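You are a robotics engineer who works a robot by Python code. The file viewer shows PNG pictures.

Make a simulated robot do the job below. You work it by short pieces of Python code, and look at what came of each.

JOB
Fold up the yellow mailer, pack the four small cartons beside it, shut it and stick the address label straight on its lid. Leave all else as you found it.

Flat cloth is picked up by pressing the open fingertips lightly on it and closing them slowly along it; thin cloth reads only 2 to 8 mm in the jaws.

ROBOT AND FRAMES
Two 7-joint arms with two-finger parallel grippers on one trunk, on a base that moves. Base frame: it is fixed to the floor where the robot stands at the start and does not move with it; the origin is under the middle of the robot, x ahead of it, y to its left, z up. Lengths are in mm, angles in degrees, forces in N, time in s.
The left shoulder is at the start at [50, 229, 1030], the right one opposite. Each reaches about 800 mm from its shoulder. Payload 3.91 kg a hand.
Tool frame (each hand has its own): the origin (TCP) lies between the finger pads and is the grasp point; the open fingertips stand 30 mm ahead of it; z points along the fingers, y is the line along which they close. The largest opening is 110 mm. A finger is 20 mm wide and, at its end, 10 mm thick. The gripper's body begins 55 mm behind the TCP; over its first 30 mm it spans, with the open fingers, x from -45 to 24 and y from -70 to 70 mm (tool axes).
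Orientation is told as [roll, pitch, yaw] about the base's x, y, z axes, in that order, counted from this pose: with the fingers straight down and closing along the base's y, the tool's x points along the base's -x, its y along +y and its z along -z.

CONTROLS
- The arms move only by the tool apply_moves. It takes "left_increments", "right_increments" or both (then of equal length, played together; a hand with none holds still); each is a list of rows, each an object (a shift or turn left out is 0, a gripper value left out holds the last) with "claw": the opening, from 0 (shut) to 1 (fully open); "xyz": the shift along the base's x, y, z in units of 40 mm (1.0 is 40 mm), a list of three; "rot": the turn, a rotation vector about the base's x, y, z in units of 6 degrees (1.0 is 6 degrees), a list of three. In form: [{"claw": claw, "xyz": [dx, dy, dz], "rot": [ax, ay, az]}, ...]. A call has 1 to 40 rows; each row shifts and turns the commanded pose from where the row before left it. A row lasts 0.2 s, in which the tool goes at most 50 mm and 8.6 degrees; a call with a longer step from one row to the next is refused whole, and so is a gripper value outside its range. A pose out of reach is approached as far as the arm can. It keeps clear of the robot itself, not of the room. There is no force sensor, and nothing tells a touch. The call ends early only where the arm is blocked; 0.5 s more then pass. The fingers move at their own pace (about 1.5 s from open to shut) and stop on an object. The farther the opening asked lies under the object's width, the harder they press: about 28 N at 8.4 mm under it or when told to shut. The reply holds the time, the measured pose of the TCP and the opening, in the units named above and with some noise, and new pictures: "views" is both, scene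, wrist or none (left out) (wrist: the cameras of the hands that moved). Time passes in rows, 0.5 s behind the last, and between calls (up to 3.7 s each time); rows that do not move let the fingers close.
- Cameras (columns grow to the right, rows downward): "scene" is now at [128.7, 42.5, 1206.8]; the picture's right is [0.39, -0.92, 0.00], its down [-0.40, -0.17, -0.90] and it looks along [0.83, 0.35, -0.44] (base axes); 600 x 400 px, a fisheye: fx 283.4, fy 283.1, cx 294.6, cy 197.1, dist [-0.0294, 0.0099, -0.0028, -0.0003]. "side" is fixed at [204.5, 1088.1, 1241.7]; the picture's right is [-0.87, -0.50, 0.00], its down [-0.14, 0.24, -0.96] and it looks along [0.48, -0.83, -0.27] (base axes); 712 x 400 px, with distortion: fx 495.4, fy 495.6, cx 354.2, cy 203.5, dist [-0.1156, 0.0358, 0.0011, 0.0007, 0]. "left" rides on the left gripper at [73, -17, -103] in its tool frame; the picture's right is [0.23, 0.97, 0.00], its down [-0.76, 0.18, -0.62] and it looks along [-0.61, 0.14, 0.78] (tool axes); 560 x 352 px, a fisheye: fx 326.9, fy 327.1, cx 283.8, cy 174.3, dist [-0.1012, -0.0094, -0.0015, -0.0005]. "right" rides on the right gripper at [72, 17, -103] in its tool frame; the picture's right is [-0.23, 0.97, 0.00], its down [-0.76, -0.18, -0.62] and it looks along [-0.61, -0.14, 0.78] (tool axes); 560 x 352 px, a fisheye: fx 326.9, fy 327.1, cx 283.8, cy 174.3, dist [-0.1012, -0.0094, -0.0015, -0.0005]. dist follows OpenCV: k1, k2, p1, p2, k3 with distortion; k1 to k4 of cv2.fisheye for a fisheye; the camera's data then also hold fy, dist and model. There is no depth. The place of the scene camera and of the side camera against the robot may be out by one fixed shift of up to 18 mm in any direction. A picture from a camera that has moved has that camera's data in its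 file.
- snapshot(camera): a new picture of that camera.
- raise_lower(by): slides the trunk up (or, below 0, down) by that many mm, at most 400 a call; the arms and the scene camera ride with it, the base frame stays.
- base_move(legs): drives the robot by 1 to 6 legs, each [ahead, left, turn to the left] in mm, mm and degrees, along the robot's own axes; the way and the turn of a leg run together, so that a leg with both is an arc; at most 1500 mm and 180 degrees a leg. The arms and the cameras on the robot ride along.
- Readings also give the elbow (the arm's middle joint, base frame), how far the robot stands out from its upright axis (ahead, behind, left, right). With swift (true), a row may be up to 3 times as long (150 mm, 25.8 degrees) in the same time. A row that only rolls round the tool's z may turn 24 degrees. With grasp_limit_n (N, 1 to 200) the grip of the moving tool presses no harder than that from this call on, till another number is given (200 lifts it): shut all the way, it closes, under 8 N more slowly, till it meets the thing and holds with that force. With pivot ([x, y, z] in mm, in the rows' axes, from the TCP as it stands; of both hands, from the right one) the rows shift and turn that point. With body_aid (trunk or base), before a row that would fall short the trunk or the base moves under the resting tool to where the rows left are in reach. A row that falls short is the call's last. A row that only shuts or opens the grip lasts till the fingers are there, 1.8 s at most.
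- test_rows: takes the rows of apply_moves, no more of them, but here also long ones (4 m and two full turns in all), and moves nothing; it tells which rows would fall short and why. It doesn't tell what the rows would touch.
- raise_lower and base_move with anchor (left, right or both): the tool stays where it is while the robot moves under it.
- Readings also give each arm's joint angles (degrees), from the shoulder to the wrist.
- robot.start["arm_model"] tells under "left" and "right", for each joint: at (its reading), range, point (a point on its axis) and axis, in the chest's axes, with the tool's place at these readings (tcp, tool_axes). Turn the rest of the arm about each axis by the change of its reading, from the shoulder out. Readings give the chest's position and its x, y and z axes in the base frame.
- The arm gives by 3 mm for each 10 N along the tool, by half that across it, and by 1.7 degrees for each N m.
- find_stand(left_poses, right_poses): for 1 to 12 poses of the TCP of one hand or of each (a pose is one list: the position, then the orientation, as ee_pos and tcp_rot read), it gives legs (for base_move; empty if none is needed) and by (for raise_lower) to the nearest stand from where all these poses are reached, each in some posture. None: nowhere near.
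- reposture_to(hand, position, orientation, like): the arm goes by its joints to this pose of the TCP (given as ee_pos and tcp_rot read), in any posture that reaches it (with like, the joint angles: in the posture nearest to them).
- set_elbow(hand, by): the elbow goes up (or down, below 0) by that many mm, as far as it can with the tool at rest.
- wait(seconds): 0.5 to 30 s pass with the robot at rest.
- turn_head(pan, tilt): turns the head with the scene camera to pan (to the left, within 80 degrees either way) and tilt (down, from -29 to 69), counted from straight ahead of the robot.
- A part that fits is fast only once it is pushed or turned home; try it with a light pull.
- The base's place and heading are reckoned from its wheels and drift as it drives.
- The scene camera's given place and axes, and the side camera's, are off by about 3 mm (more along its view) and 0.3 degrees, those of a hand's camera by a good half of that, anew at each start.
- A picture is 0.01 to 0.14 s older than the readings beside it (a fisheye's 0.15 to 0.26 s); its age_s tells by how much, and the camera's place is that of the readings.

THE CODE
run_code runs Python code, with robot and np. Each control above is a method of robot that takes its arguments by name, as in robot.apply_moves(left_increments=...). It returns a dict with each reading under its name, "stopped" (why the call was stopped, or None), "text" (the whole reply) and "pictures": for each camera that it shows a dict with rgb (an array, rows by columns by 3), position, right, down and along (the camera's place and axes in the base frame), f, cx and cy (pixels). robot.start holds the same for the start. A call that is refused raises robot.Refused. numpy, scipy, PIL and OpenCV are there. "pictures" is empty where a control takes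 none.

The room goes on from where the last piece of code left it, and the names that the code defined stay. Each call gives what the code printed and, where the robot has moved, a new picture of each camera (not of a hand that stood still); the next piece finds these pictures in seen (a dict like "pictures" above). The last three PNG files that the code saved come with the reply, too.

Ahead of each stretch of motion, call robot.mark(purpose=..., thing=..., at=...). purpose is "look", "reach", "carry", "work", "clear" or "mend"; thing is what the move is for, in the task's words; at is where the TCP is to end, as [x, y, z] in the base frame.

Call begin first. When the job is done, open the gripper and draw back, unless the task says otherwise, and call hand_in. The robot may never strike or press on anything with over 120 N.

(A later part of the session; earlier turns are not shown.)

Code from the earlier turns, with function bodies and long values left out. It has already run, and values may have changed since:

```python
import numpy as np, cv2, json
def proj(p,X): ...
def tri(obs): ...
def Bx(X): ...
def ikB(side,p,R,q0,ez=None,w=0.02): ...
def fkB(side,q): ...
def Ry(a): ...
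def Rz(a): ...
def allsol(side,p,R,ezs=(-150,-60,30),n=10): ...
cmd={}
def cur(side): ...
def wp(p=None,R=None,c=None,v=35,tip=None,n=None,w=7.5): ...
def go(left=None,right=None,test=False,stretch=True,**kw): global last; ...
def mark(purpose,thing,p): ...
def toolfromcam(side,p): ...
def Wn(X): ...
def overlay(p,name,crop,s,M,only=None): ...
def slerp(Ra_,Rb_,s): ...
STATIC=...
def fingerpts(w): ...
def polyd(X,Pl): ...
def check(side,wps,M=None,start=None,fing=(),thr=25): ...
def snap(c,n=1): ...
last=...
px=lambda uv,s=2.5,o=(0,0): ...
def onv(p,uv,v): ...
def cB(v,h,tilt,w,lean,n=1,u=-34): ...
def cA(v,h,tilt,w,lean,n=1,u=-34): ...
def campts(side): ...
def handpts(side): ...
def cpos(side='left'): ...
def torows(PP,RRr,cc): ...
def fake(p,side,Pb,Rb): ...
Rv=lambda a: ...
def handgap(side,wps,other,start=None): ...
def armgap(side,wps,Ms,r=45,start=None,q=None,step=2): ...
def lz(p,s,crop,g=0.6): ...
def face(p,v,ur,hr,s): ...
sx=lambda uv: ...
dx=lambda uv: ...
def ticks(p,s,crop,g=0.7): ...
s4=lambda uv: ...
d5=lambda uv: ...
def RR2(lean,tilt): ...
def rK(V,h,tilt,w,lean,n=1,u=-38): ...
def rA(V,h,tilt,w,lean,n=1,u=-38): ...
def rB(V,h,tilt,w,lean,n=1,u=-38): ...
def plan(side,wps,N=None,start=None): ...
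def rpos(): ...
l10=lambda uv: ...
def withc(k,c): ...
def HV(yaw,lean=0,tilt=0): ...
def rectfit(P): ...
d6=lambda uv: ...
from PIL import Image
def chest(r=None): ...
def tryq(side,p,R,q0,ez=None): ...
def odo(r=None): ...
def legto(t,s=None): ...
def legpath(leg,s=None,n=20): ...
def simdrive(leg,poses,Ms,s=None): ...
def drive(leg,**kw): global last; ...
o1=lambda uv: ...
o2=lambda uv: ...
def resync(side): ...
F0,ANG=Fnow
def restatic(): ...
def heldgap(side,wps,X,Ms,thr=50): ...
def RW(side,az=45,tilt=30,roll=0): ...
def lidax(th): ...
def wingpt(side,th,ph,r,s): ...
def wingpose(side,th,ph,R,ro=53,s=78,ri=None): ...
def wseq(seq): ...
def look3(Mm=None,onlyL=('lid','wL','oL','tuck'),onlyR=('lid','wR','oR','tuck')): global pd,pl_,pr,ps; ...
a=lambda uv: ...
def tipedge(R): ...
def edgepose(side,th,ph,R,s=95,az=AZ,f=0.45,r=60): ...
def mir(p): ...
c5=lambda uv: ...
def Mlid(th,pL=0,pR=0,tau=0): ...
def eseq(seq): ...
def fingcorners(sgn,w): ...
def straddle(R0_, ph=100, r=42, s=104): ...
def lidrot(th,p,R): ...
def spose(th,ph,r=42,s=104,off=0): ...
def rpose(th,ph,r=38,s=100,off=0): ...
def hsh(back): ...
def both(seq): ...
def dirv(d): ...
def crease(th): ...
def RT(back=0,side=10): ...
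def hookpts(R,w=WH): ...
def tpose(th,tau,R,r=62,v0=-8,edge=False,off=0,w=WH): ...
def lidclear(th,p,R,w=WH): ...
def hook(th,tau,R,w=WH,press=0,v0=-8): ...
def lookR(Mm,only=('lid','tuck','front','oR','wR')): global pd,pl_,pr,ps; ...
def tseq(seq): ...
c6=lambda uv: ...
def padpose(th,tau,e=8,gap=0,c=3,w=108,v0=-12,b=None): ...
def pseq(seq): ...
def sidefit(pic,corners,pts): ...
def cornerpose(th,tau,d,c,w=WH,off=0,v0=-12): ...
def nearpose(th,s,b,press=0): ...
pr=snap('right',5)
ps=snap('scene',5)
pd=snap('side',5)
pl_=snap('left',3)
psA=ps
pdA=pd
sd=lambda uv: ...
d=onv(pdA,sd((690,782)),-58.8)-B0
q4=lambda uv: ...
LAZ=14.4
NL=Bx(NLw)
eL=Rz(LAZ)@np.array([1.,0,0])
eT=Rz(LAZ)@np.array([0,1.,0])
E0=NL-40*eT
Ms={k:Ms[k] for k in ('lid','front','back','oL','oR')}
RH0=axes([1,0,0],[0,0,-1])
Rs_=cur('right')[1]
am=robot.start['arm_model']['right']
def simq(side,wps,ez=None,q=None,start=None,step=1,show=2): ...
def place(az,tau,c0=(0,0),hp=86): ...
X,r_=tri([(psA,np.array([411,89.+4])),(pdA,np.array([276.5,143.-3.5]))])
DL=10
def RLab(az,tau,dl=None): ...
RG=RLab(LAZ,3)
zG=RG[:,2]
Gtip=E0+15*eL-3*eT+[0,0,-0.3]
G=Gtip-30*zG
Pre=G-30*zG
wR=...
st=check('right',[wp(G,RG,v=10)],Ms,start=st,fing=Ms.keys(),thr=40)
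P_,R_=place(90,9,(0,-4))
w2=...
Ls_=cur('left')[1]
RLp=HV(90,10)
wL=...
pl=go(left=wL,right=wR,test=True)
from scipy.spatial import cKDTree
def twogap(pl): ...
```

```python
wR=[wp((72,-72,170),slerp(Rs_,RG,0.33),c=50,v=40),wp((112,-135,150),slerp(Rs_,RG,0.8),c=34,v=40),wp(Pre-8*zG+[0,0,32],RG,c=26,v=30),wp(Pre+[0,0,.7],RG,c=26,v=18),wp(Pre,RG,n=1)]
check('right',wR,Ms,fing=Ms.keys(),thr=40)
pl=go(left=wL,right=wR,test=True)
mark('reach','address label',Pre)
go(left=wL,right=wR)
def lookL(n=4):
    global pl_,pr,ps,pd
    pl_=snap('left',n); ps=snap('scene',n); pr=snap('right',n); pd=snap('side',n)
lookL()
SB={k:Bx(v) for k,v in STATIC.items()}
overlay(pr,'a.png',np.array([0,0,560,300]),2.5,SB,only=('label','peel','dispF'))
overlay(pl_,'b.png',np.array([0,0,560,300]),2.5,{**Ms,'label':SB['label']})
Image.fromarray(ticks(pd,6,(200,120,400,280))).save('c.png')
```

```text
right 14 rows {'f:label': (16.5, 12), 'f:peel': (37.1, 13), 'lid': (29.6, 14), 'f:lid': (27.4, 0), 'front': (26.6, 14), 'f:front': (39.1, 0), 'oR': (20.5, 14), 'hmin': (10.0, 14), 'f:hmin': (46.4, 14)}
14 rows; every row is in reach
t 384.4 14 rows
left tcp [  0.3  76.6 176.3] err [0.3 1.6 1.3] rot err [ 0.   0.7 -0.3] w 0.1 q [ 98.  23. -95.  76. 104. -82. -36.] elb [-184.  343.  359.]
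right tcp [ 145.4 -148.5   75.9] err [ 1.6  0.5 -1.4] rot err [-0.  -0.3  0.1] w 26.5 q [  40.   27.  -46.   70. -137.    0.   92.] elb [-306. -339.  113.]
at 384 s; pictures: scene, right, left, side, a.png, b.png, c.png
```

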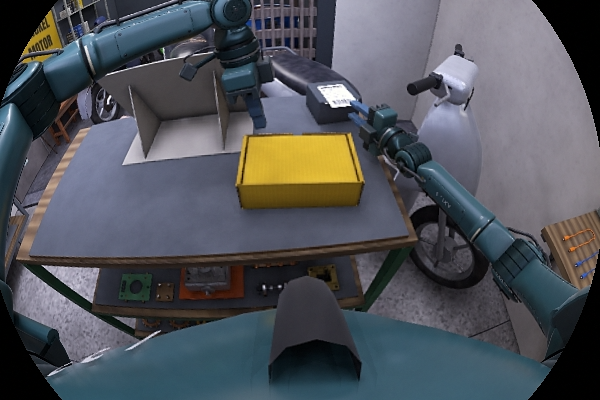

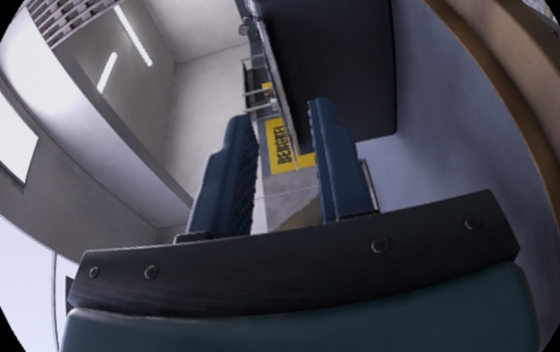

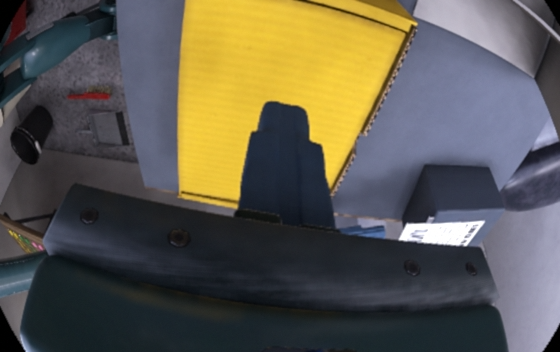

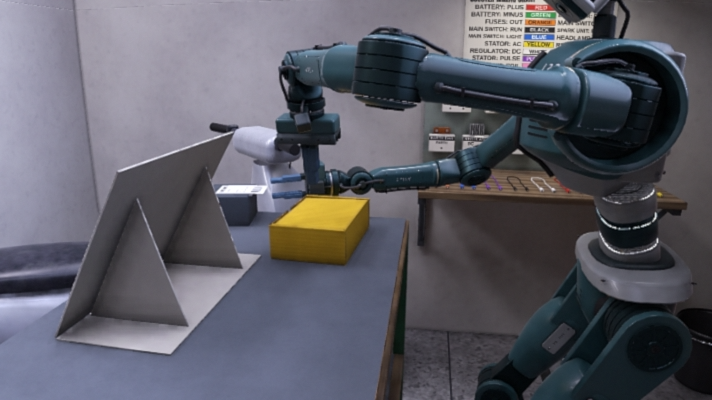

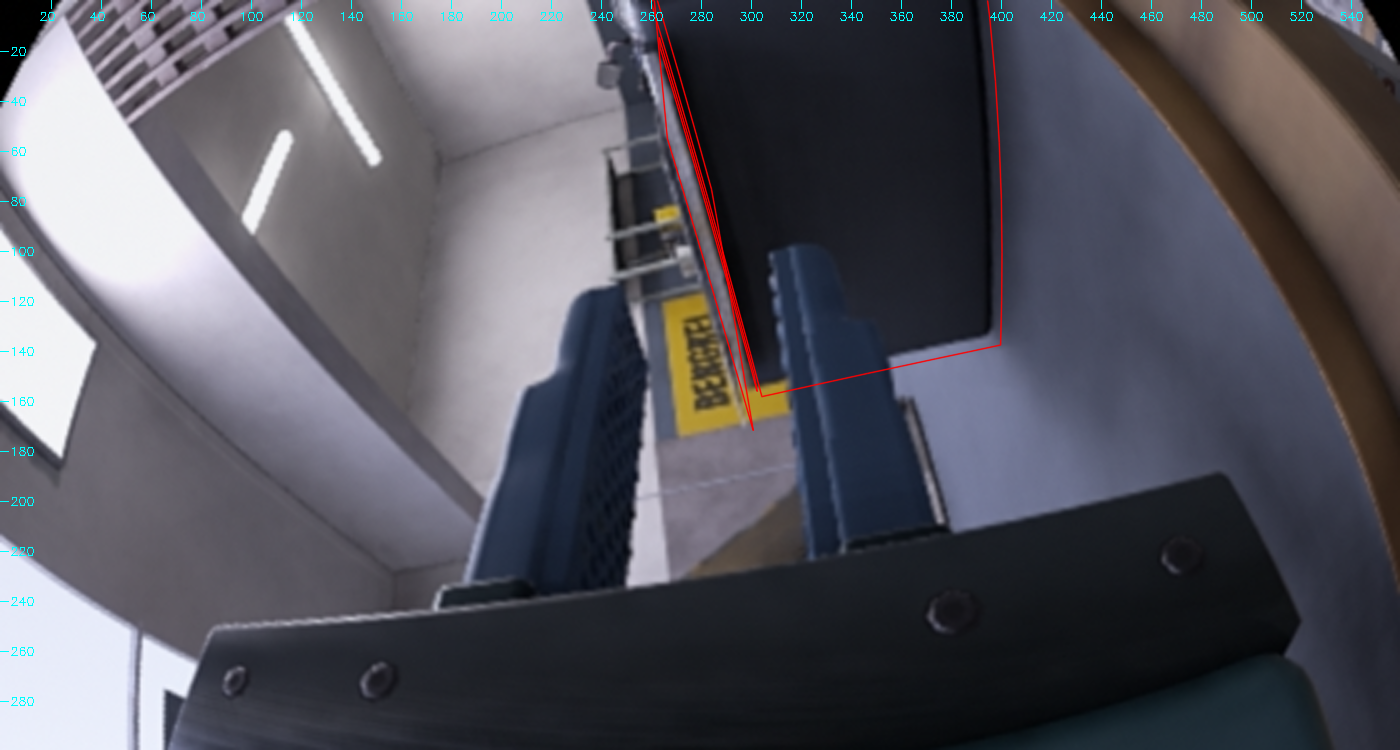

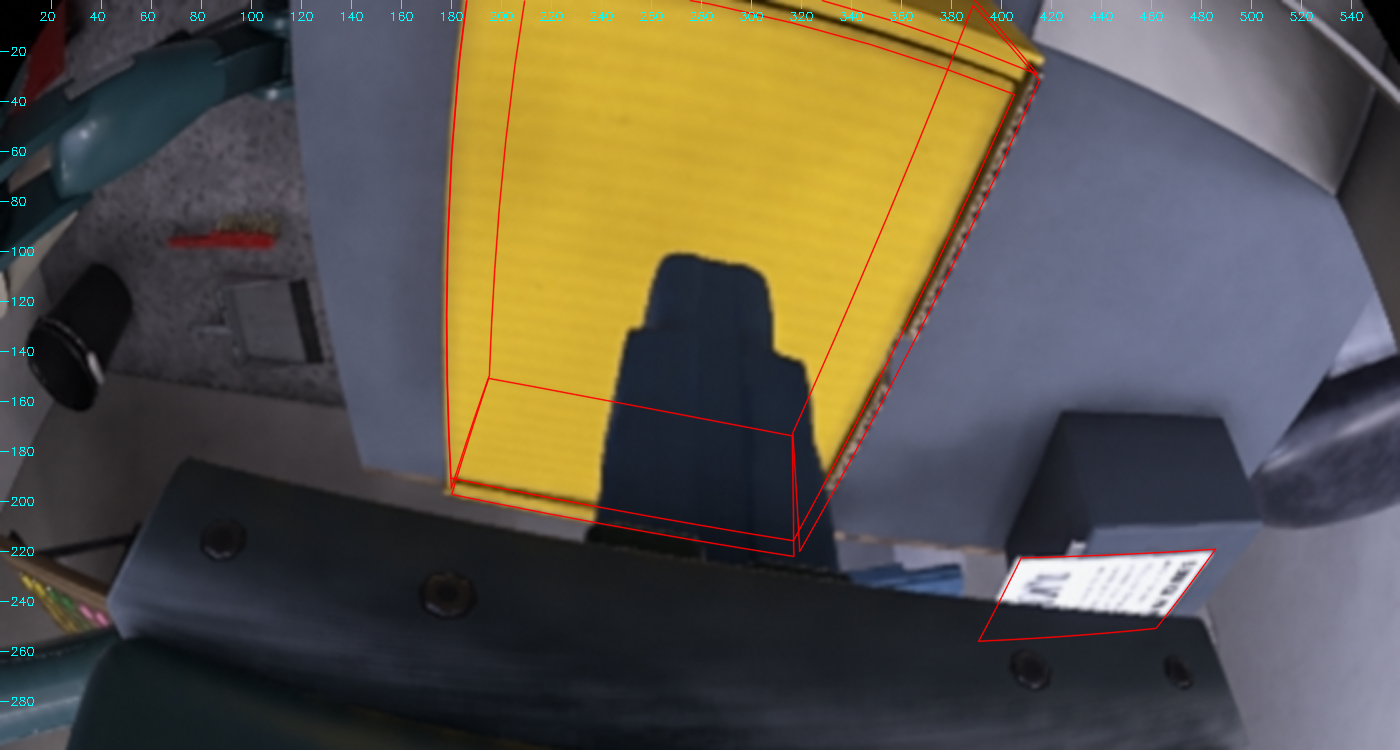

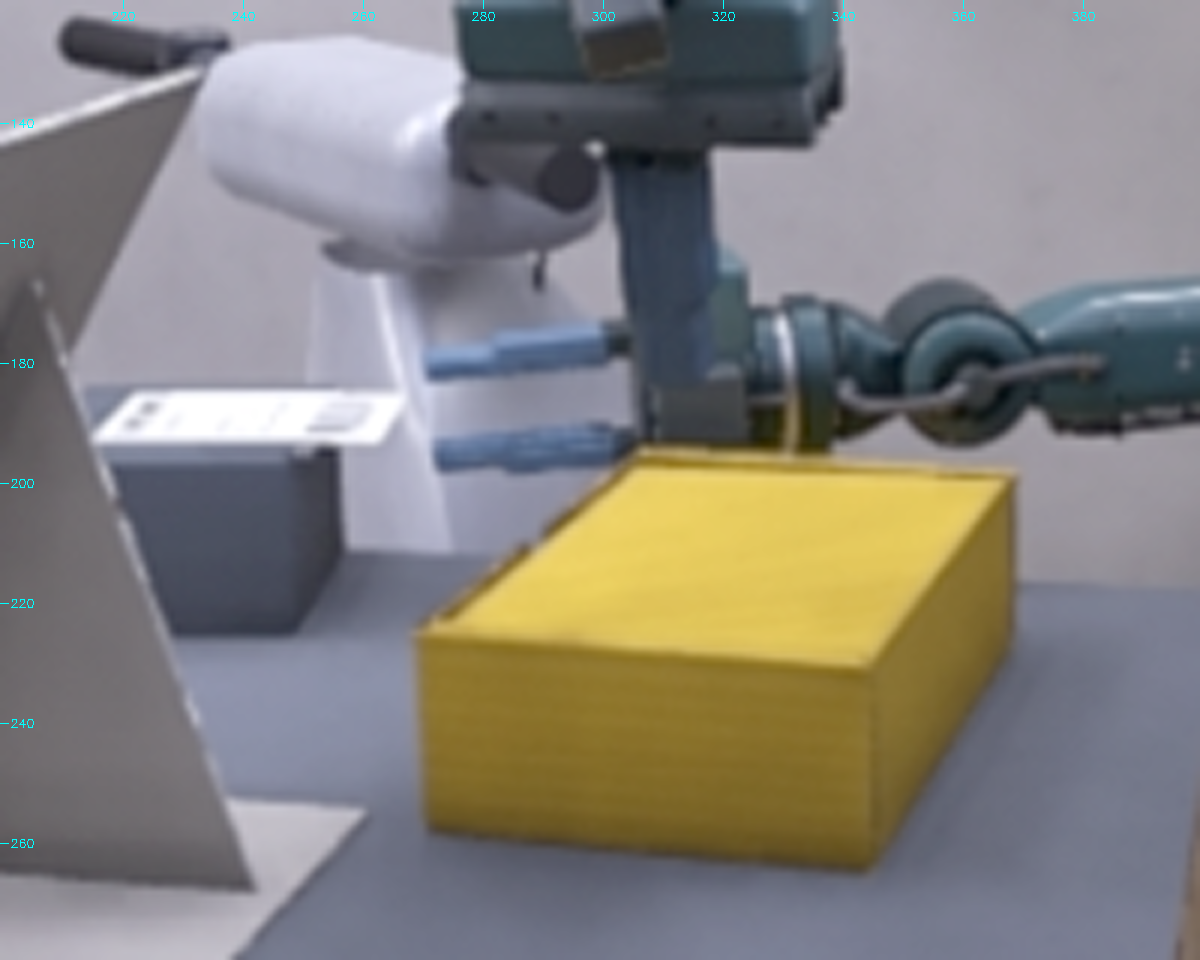

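```python
Image.fromarray(ticks(pr,6,(220,0,400,190),0.8)).save('a.png')
Image.fromarray(ticks(ps,10,(310,75,410,160),0.9)).save('b.png')
Pt,Rt=toolfromcam('right',pr); w_=last['right_width']; print(Bx(Pt),w_)
for y in (-w_/2,w_/2):
    for x in (10,-10): print(x,y,proj(pr,Pt+Rt@np.array([x,y,30])))
print(proj(pr,Wn(np.array([NL,E0,NL-80*eT]))))
```

```text
[ 146.8 -148.6   75.8] 26.5
10 -13.25 [[251.7 110.3]]
-10 -13.25 [[262.9 145.3]]
10 13.25 [[308.3  98.5]]
-10 13.25 [[316.2 135. ]]
[[300.6 171.5]
 [286.  121. ]
 [266.3  54.8]]
at 384 s; pictures: a.png, b.png
```

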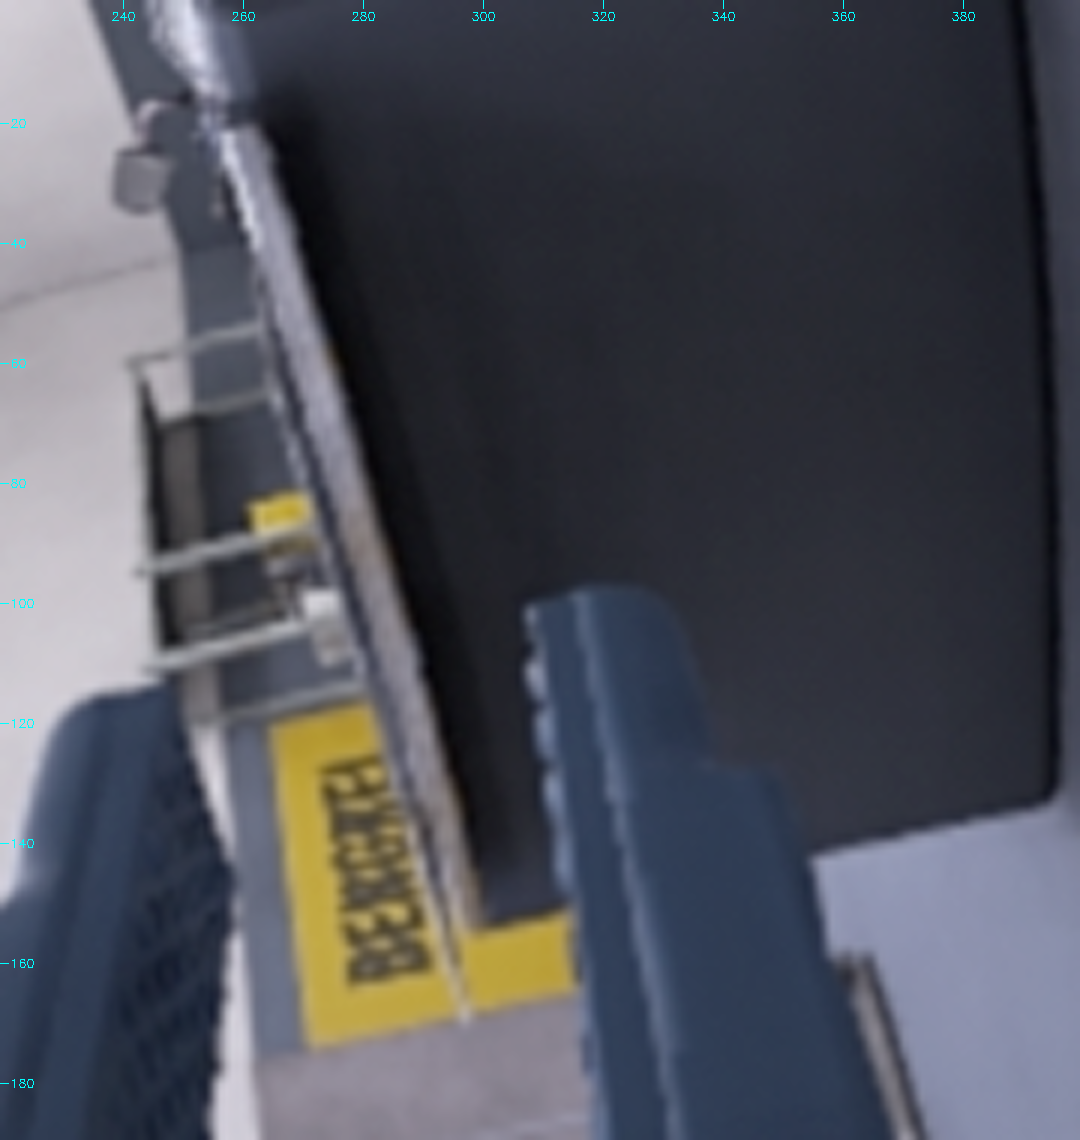

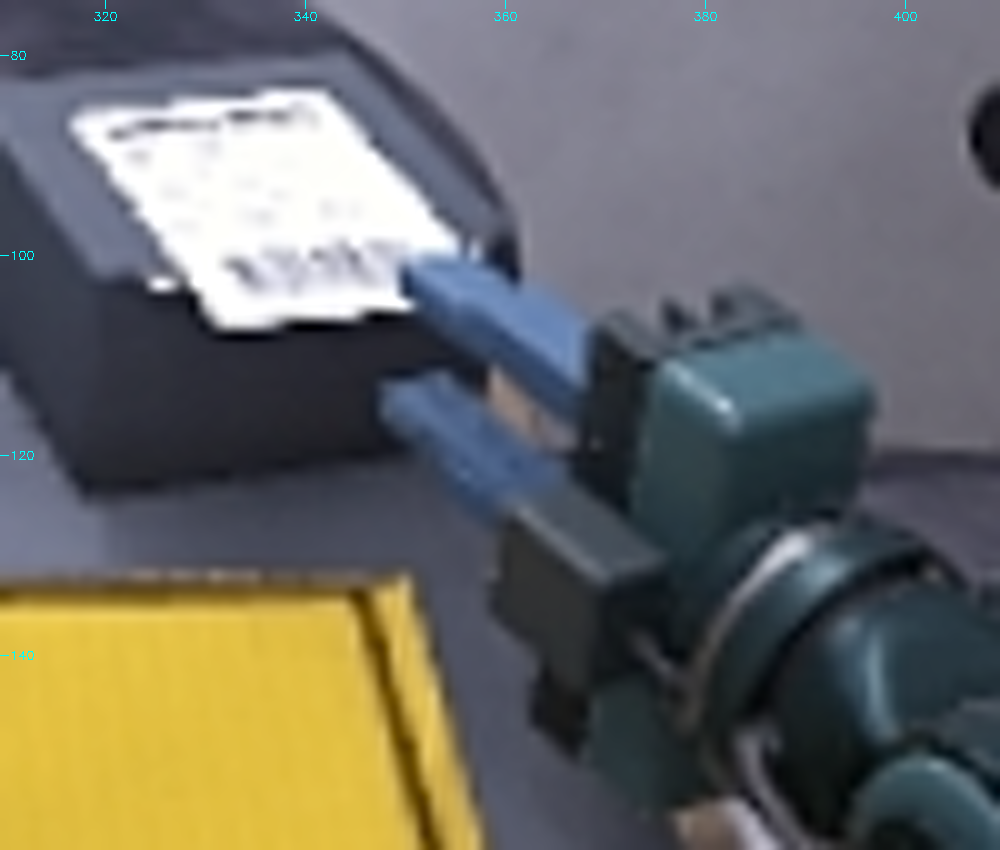

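```python
Gc=G-2.2*zG+[0,0,1.6]
mark('reach','address label',Gc)
go(right=[wp(Gc-4*zG,RG,c=20,v=12),wp(Gc,RG,c=14,v=4),wp(Gc,RG,c=0,n=2),wp(Gc,RG,c=0,n=3)])
lookL()
Image.fromarray(ticks(pr,6,(220,0,400,190),0.8)).save('a.png')
Image.fromarray(ticks(ps,10,(300,70,400,150),0.9)).save('b.png')
Image.fromarray(ticks(pd,10,(200,160,320,235))).save('c.png')
```

```text
t 386.8 8 rows
right tcp [ 169.2 -138.5   77.2] err [ 0.  -0.9 -0.3] rot err [ 0.2 -0.4  0.2] w 0.2 q [  47.   24.  -52.   62. -134.   -3.   94.] elb [-280. -328.  126.]
at 387 s; pictures: scene, right, side, a.png, b.png, c.png
```

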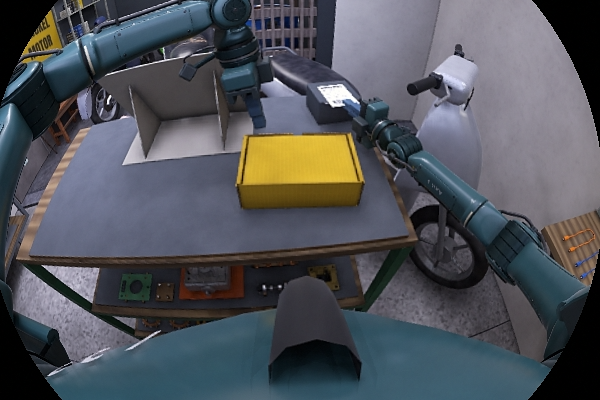

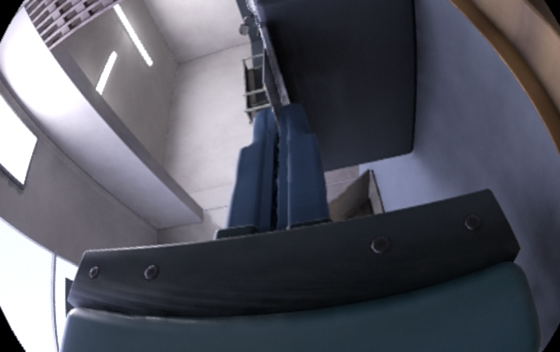

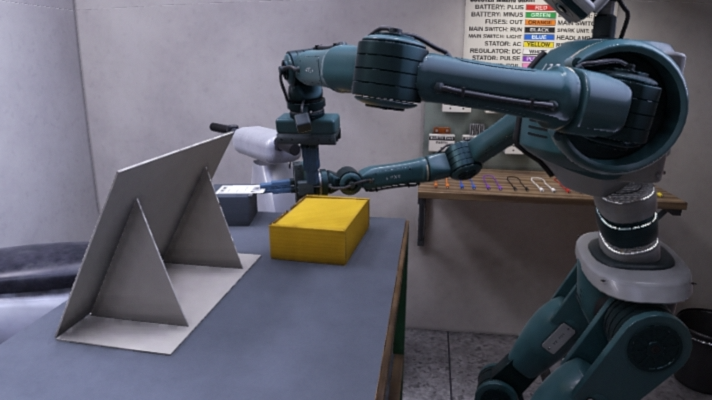

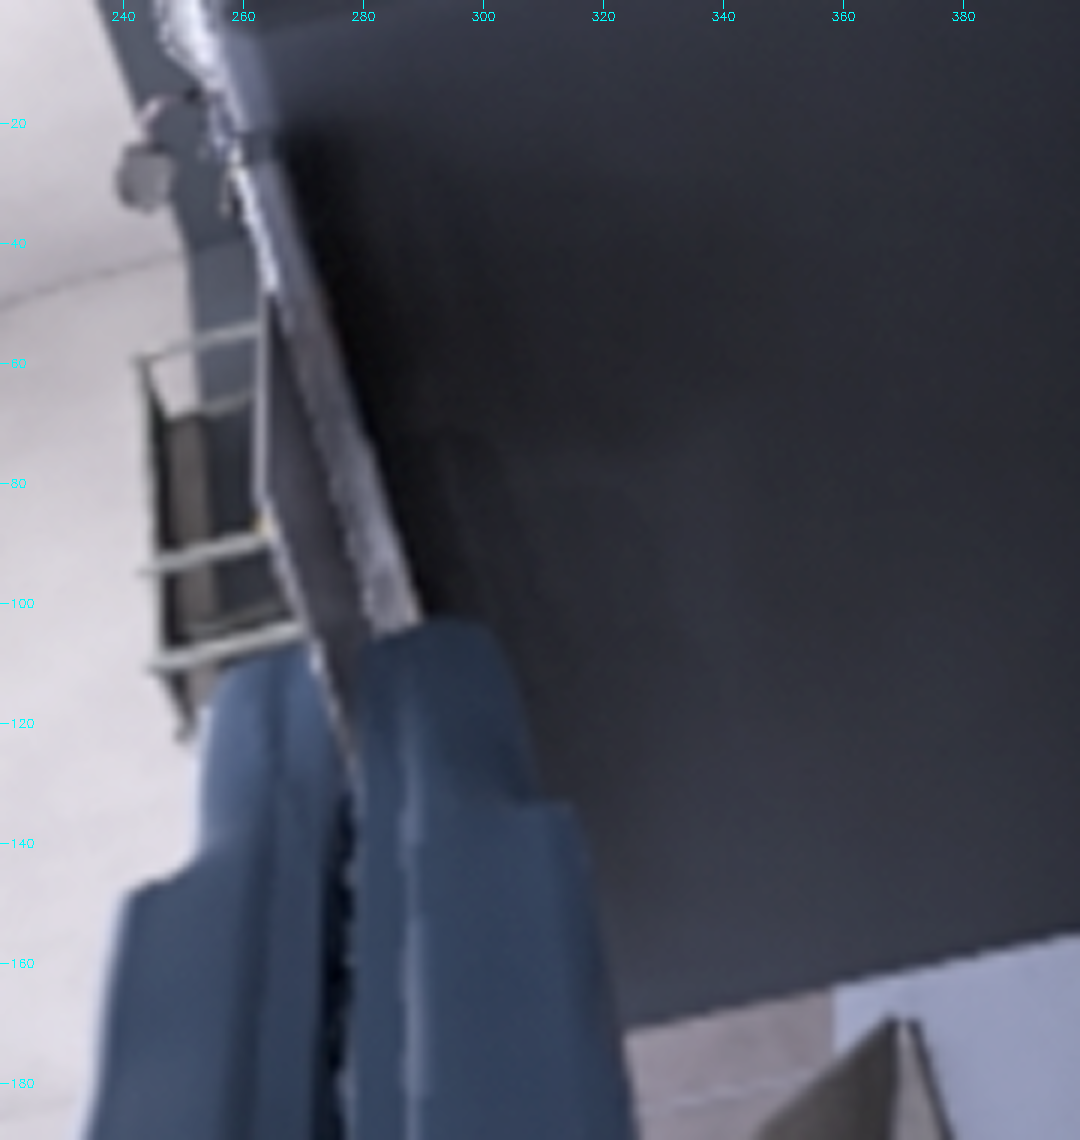

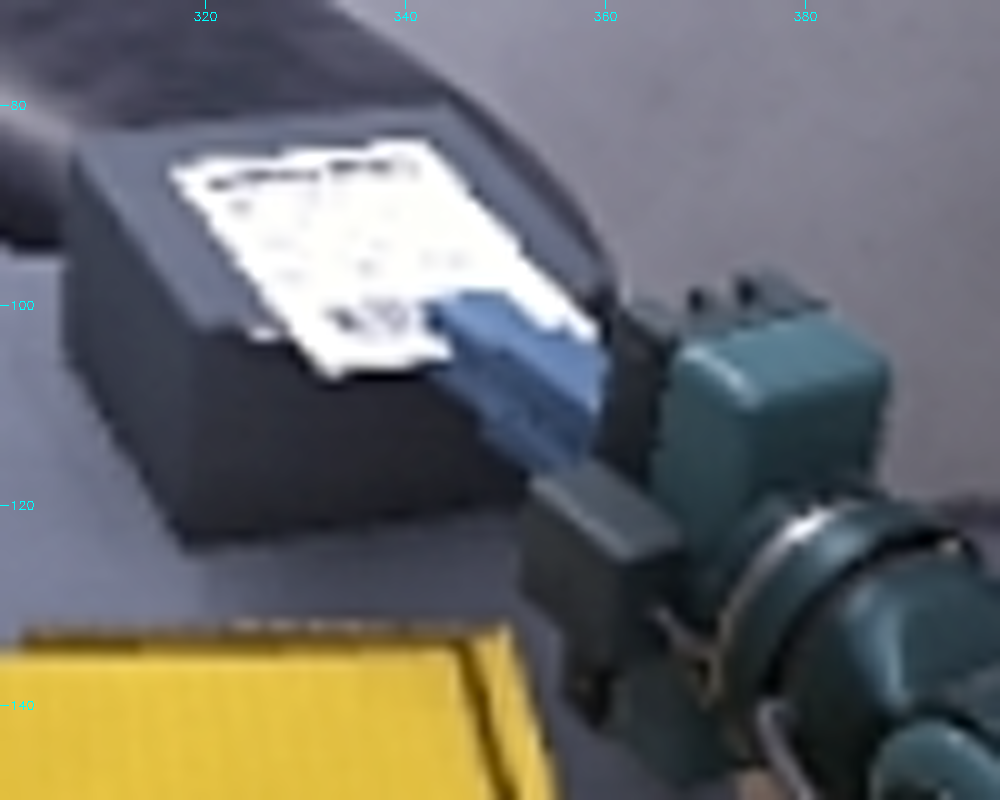

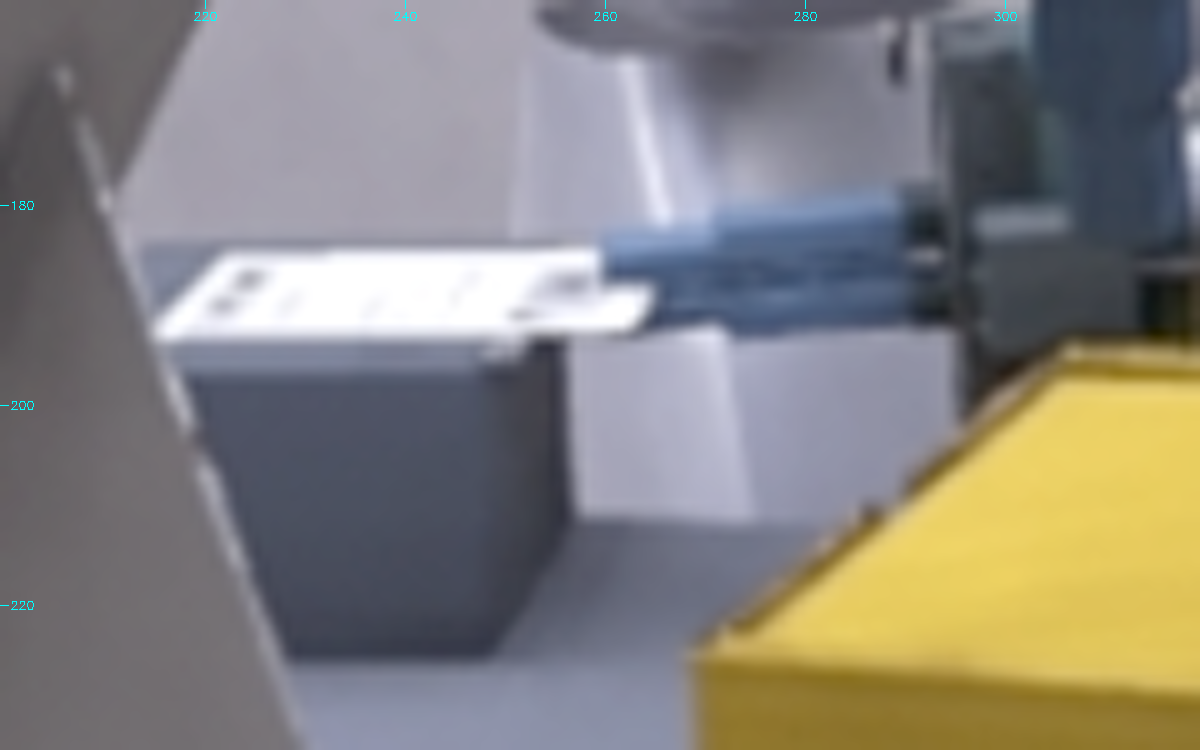

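```python
mark('work','address label',Gc-22*eL+[0,-3,30])
go(right=[wp(Gc-4*eL+[0,0,9],RG,v=4),wp(Gc-21*eL+[0,-3,29],RG,v=8),wp(Gc-22*eL+[0,-3,30],RG,n=1)])
lookL()
Image.fromarray(ticks(pr,5,(180,0,420,200),0.8)).save('a.png')
Image.fromarray(ticks(ps,10,(300,60,400,150),0.9)).save('b.png')
Image.fromarray(ticks(pd,10,(200,150,320,235))).save('c.png')
```

```text
t 388.6 7 rows
right tcp [ 150.3 -147.2  106.2] err [ 2.5 -1.1 -1.3] rot err [ 0.1 -0.3  0.1] w 0.2 q [  41.   26.  -42.   73. -136.    6.   90.] elb [-302. -339.  114.]
at 389 s; pictures: scene, right, side, a.png, b.png, c.png
```

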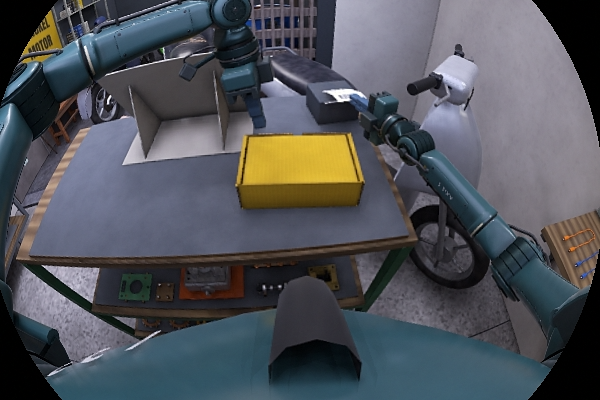

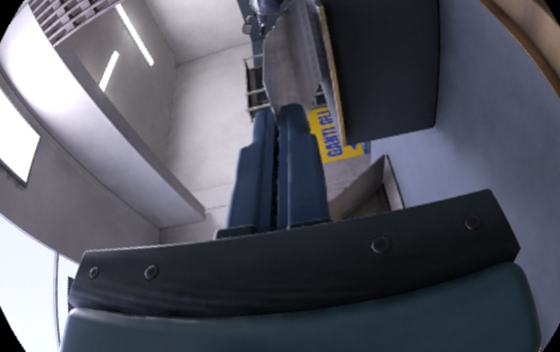

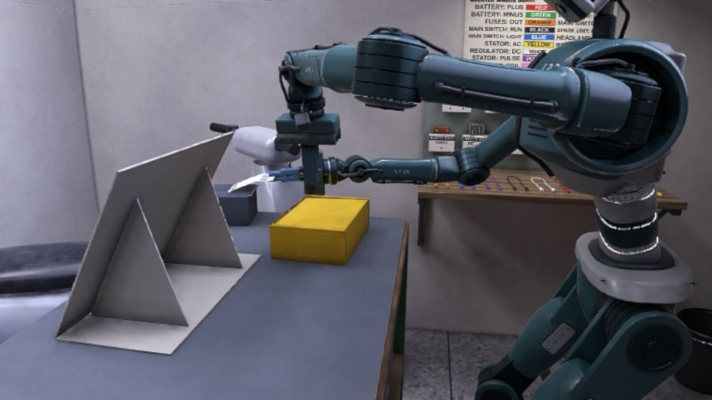

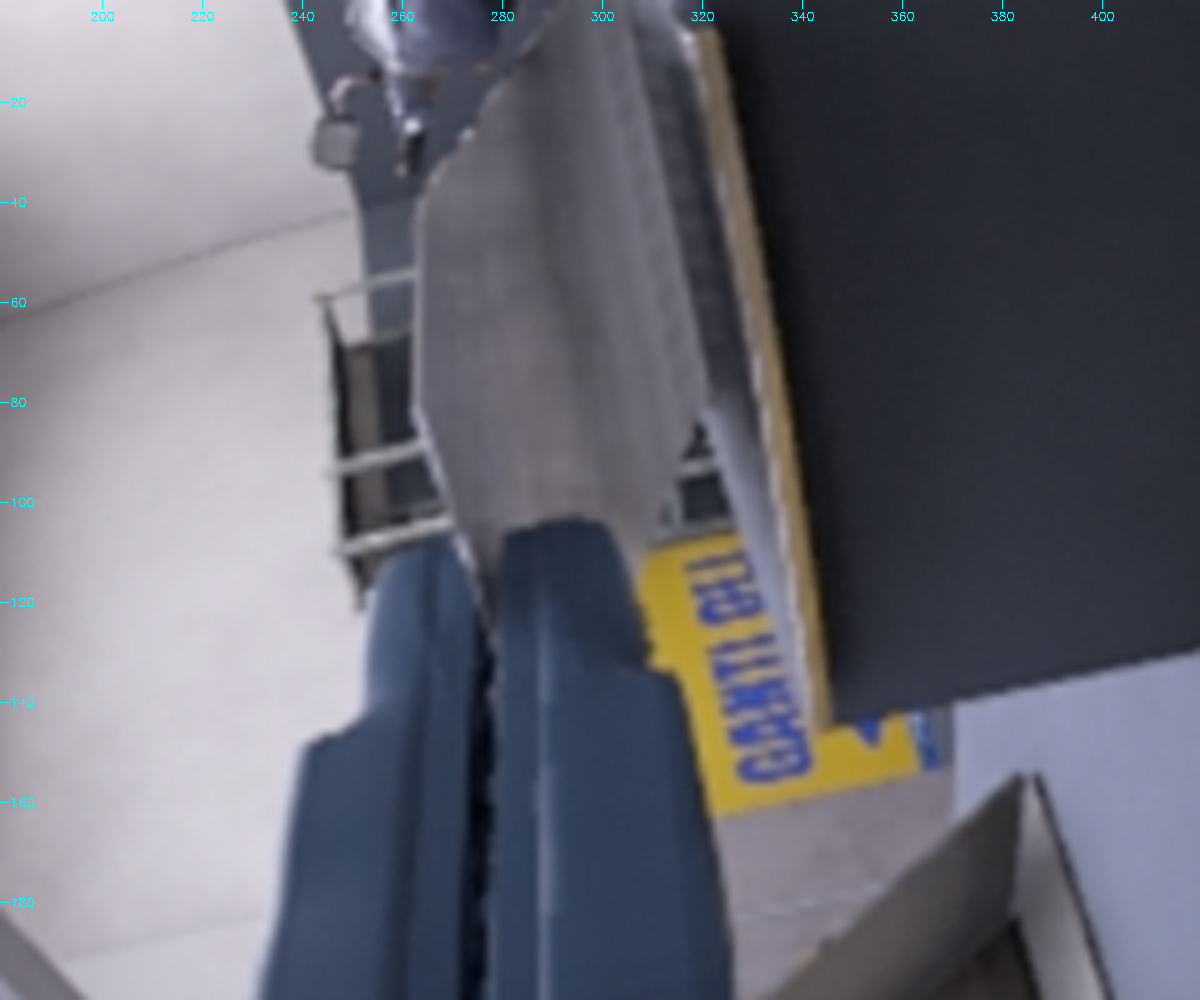

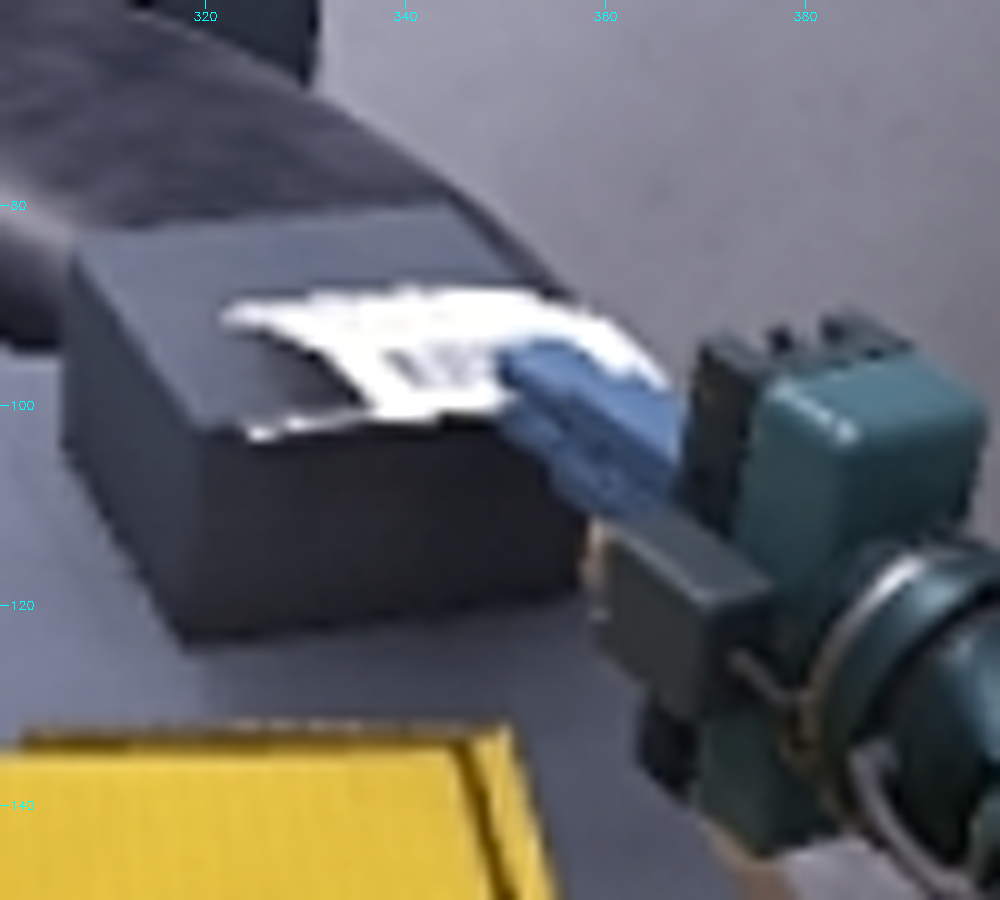

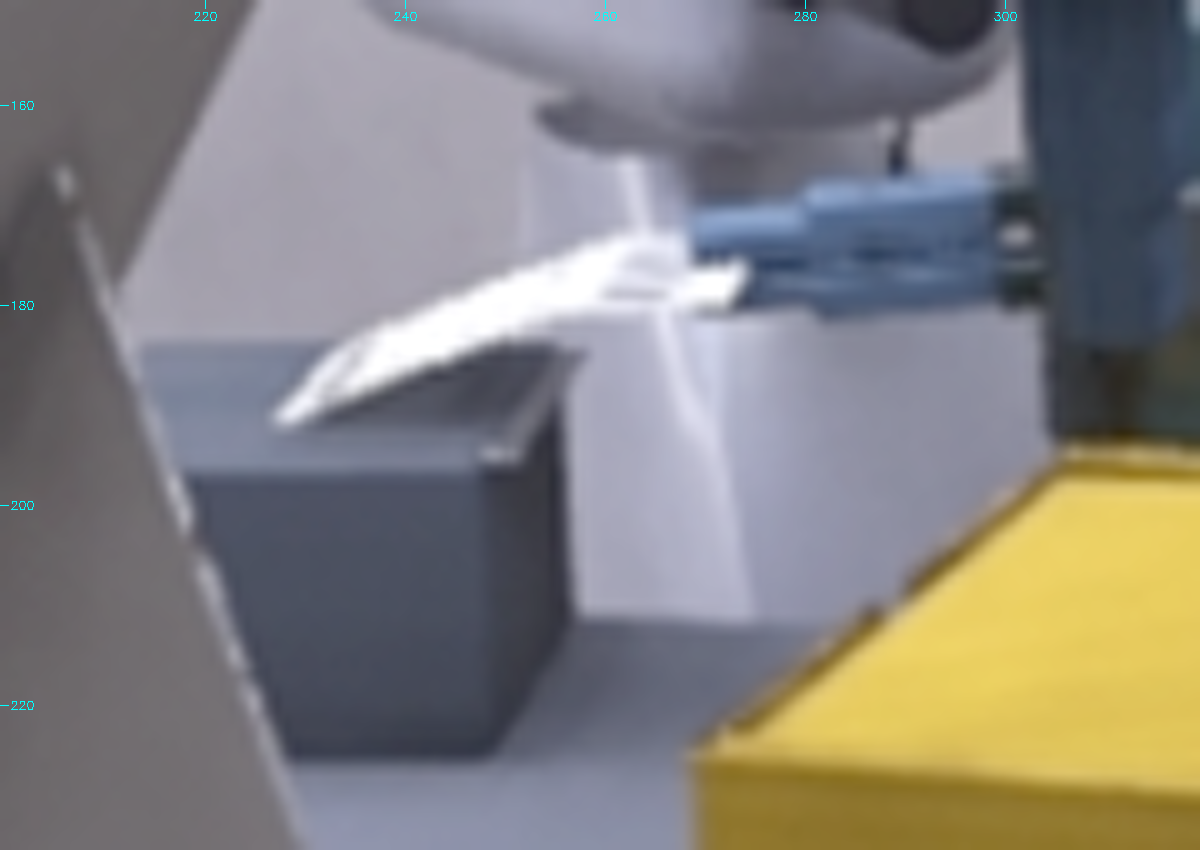

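```python
X,r_=tri([(psA,np.array([411.5,89.+4])),(pd,np.array([294.3,149.3-3.8]))]); print('bar end',Bx(X),r_)
print([onv(pd,px(uv,10,(200,150)),v)-d-[3,0,0] for uv,v in (((277,423),-66),((735,305),-95),((540,325),-86))])
def place(az,tau,c0=(0,0),hp=86,dep=15):
    R=RLab(az,tau); e=Rz(az)@np.array([1.,0,0]); t=Rz(az)@np.array([0,1.,0])
    tip=np.array([c0[0],c0[1],hp])-(57.5-dep)*e-3*t; return tip-30*R[:,2],R
P1,R1=place(90,3,(0,-2),122); print(P1)
c0=cur('right')[0]
w2=[wp(c0+[-30,3,17],slerp(RG,R1,.04),v=25),wp((62,-118,128),slerp(RG,R1,.33),v=35),wp((18,-88,128),slerp(RG,R1,.75),v=35),wp(P1+[.3,-.3,.2],R1,v=20,w=6),wp(P1,R1,n=1)]
check('right',w2,Ms,fing=Ms.keys(),thr=60); armgap('right',w2,Ms)
pl=go(right=w2,test=True); simq('right',w2,show=2)
# label points in tool frame, drooping
s_=np.linspace(-15,100,12); LabT=np.array([[ -y*np.cos(np.radians(DL))+s*np.sin(np.radians(DL)), 0.0035*max(s,0)**2, 30+s*np.cos(np.radians(DL))+y*np.sin(np.radians(DL))] for s in s_ for y in (-37,3,43)])
Lh=cmd['left'][0]+np.concatenate([handpts('left'),fingerpts(0)])@cmd['left'][1].T; T_=cKDTree(Lh)
for P__,R__,c__ in zip(*pl['right']):
    Y=P__+LabT@R__.T; H=P__+handpts('right')@R__.T
    print(np.round(Bx(Y)[-3]),np.round(Bx(Y)[-1]),round(T_.query(Y)[0].min()),round(T_.query(H)[0].min()),round(min(polyd(Bx(Y),SB[k]).min() for k in ('signboard','gusR'))))
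```

```text
bar end [ 155.2 -277.5  159.5] [8.488872026580287, 8.488872026580307]
[array([253. , -66. ,  77.9]), array([147.5, -95. , 104.9]), array([193.3, -86. ,  99.9])]
[  8.2 -74.  123.5]
right 13 rows {'f:label': (23.0, 0), 'f:dispF': (44.6, 0), 'bar': (45.4, 9), 'f:peel': (39.0, 0), 'lid': (21.9, 13), 'f:lid': (35.5, 13), 'front': (27.8, 0), 'f:front': (41.5, 3), 'oR': (12.8, 13), 'f:oR': (35.8, 13), 'hmin': (40.2, 0), 'f:hmin': (89.5, 0)}
forearm {} q end [ 49.  17. -29.  51. -61.  92.   3.]
13 rows; every row is in reach
0 [  40.   26.  -40.   74. -137.    7.   90.] [-304. -336.  110.] [0.]
2 [  42.   37.  -49.   85. -130.    6.   93.] [-319. -384.  134.] [0.]
4 [ 31.  30. -29.  87. -80.  28.  32.] [-343. -357.   92.] [0.]
6 [ 32.  28. -26.  83. -69.  46.  20.] [-337. -350.   92.] [0.]
8 [ 36.  26. -27.  75. -62.  62.  14.] [-316. -340.  101.] [0.]
10 [ 43.  23. -29.  65. -59.  77.   8.] [-288. -323.  117.] [0.]
12 [ 50.  18. -32.  50. -58.  91.   2.] [-257. -299.  140.] [0.]
13 [ 50.  18. -32.  51. -58.  91.   2.] [-257. -299.  140.] [0.]
[ 279. -145.   66.] [259. -68.  66.] 213 200 189
[ 258. -139.   80.] [235. -62.  80.] 195 196 184
[ 236. -121.   84.] [207. -47.  84.] 176 193 170
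[213. -96.  85.] [174. -26.  85.] 156 190 157
[190. -71.  86.] [142.  -7.  86.] 135 188 152
[168. -49.  86.] [113.   9.  86.] 113 187 155
[147. -27.  86.] [85. 23. 86.] 91 186 162
[125.  -7.  86.] [57. 35. 86.] 72 184 160
[104.  11.  86.] [31. 44. 86.] 59 183 159
[85. 25. 86.] [ 9. 49. 86.] 56 182 162
[70. 37. 85.] [-9. 53. 85.] 55 180 164
[54. 47. 83.] [-25.  55.  83.] 58 175 161
[40. 53. 82.] [-40.  53.  82.] 58 171 162
[40. 54. 82.] [-40.  54.  82.] 58 170 162
at 389 s; pictures: scene, side
```

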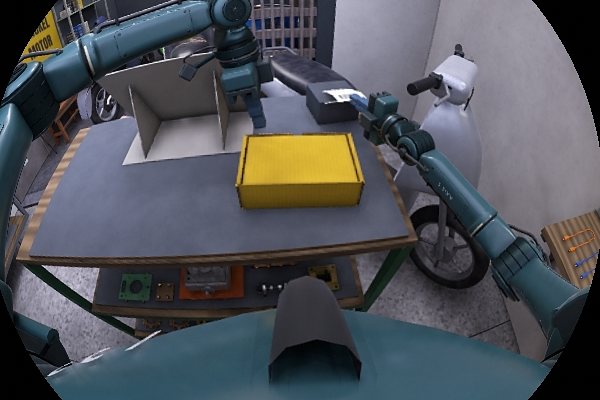

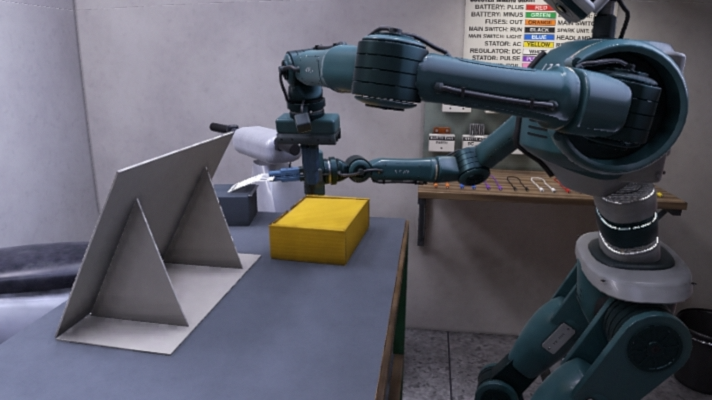

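```python
P1,R1=place(90,3,(0,-2),128)
w2=[wp(c0+[-28,3,24],slerp(RG,R1,.04),v=22),wp((62,-118,138),slerp(RG,R1,.33),v=33),wp((18,-88,137),slerp(RG,R1,.75),v=33,w=6.5),wp(P1+[.3,-.3,.2],R1,v=20,w=5),wp(P1,R1,n=1)]
check('right',w2,Ms,fing=Ms.keys(),thr=50)
mark('carry','address label',P1)
go(right=w2)
lookL(5)
overlay(pl_,'a.png',np.array([150,0,450,240]),4.5,Ms,only=('lid',))
Image.fromarray(ticks(ps,7,(225,100,385,215),0.9)).save('b.png')
Image.fromarray(ticks(pd,9,(260,140,390,250))).save('c.png')
```

```text
right 15 rows {'f:label': (23.0, 0), 'f:dispF': (44.6, 0), 'bar': (45.0, 10), 'f:peel': (39.0, 0), 'lid': (22.2, 15), 'f:lid': (41.5, 15), 'front': (27.8, 0), 'oR': (13.2, 15), 'f:oR': (41.8, 15), 'hmin': (40.2, 0), 'f:hmin': (89.5, 0)}
t 392.1 15 rows
right tcp [ 10.  -74.8 129.3] err [ 1.8 -0.8 -0.2] rot err [ 0.1 -0.1  0.3] w 0.1 q [  87.   24. -128.   50. -153.  -82.  149.] elb [-209. -327.  289.]
at 392 s; pictures: scene, right, side, a.png, b.png, c.png
```

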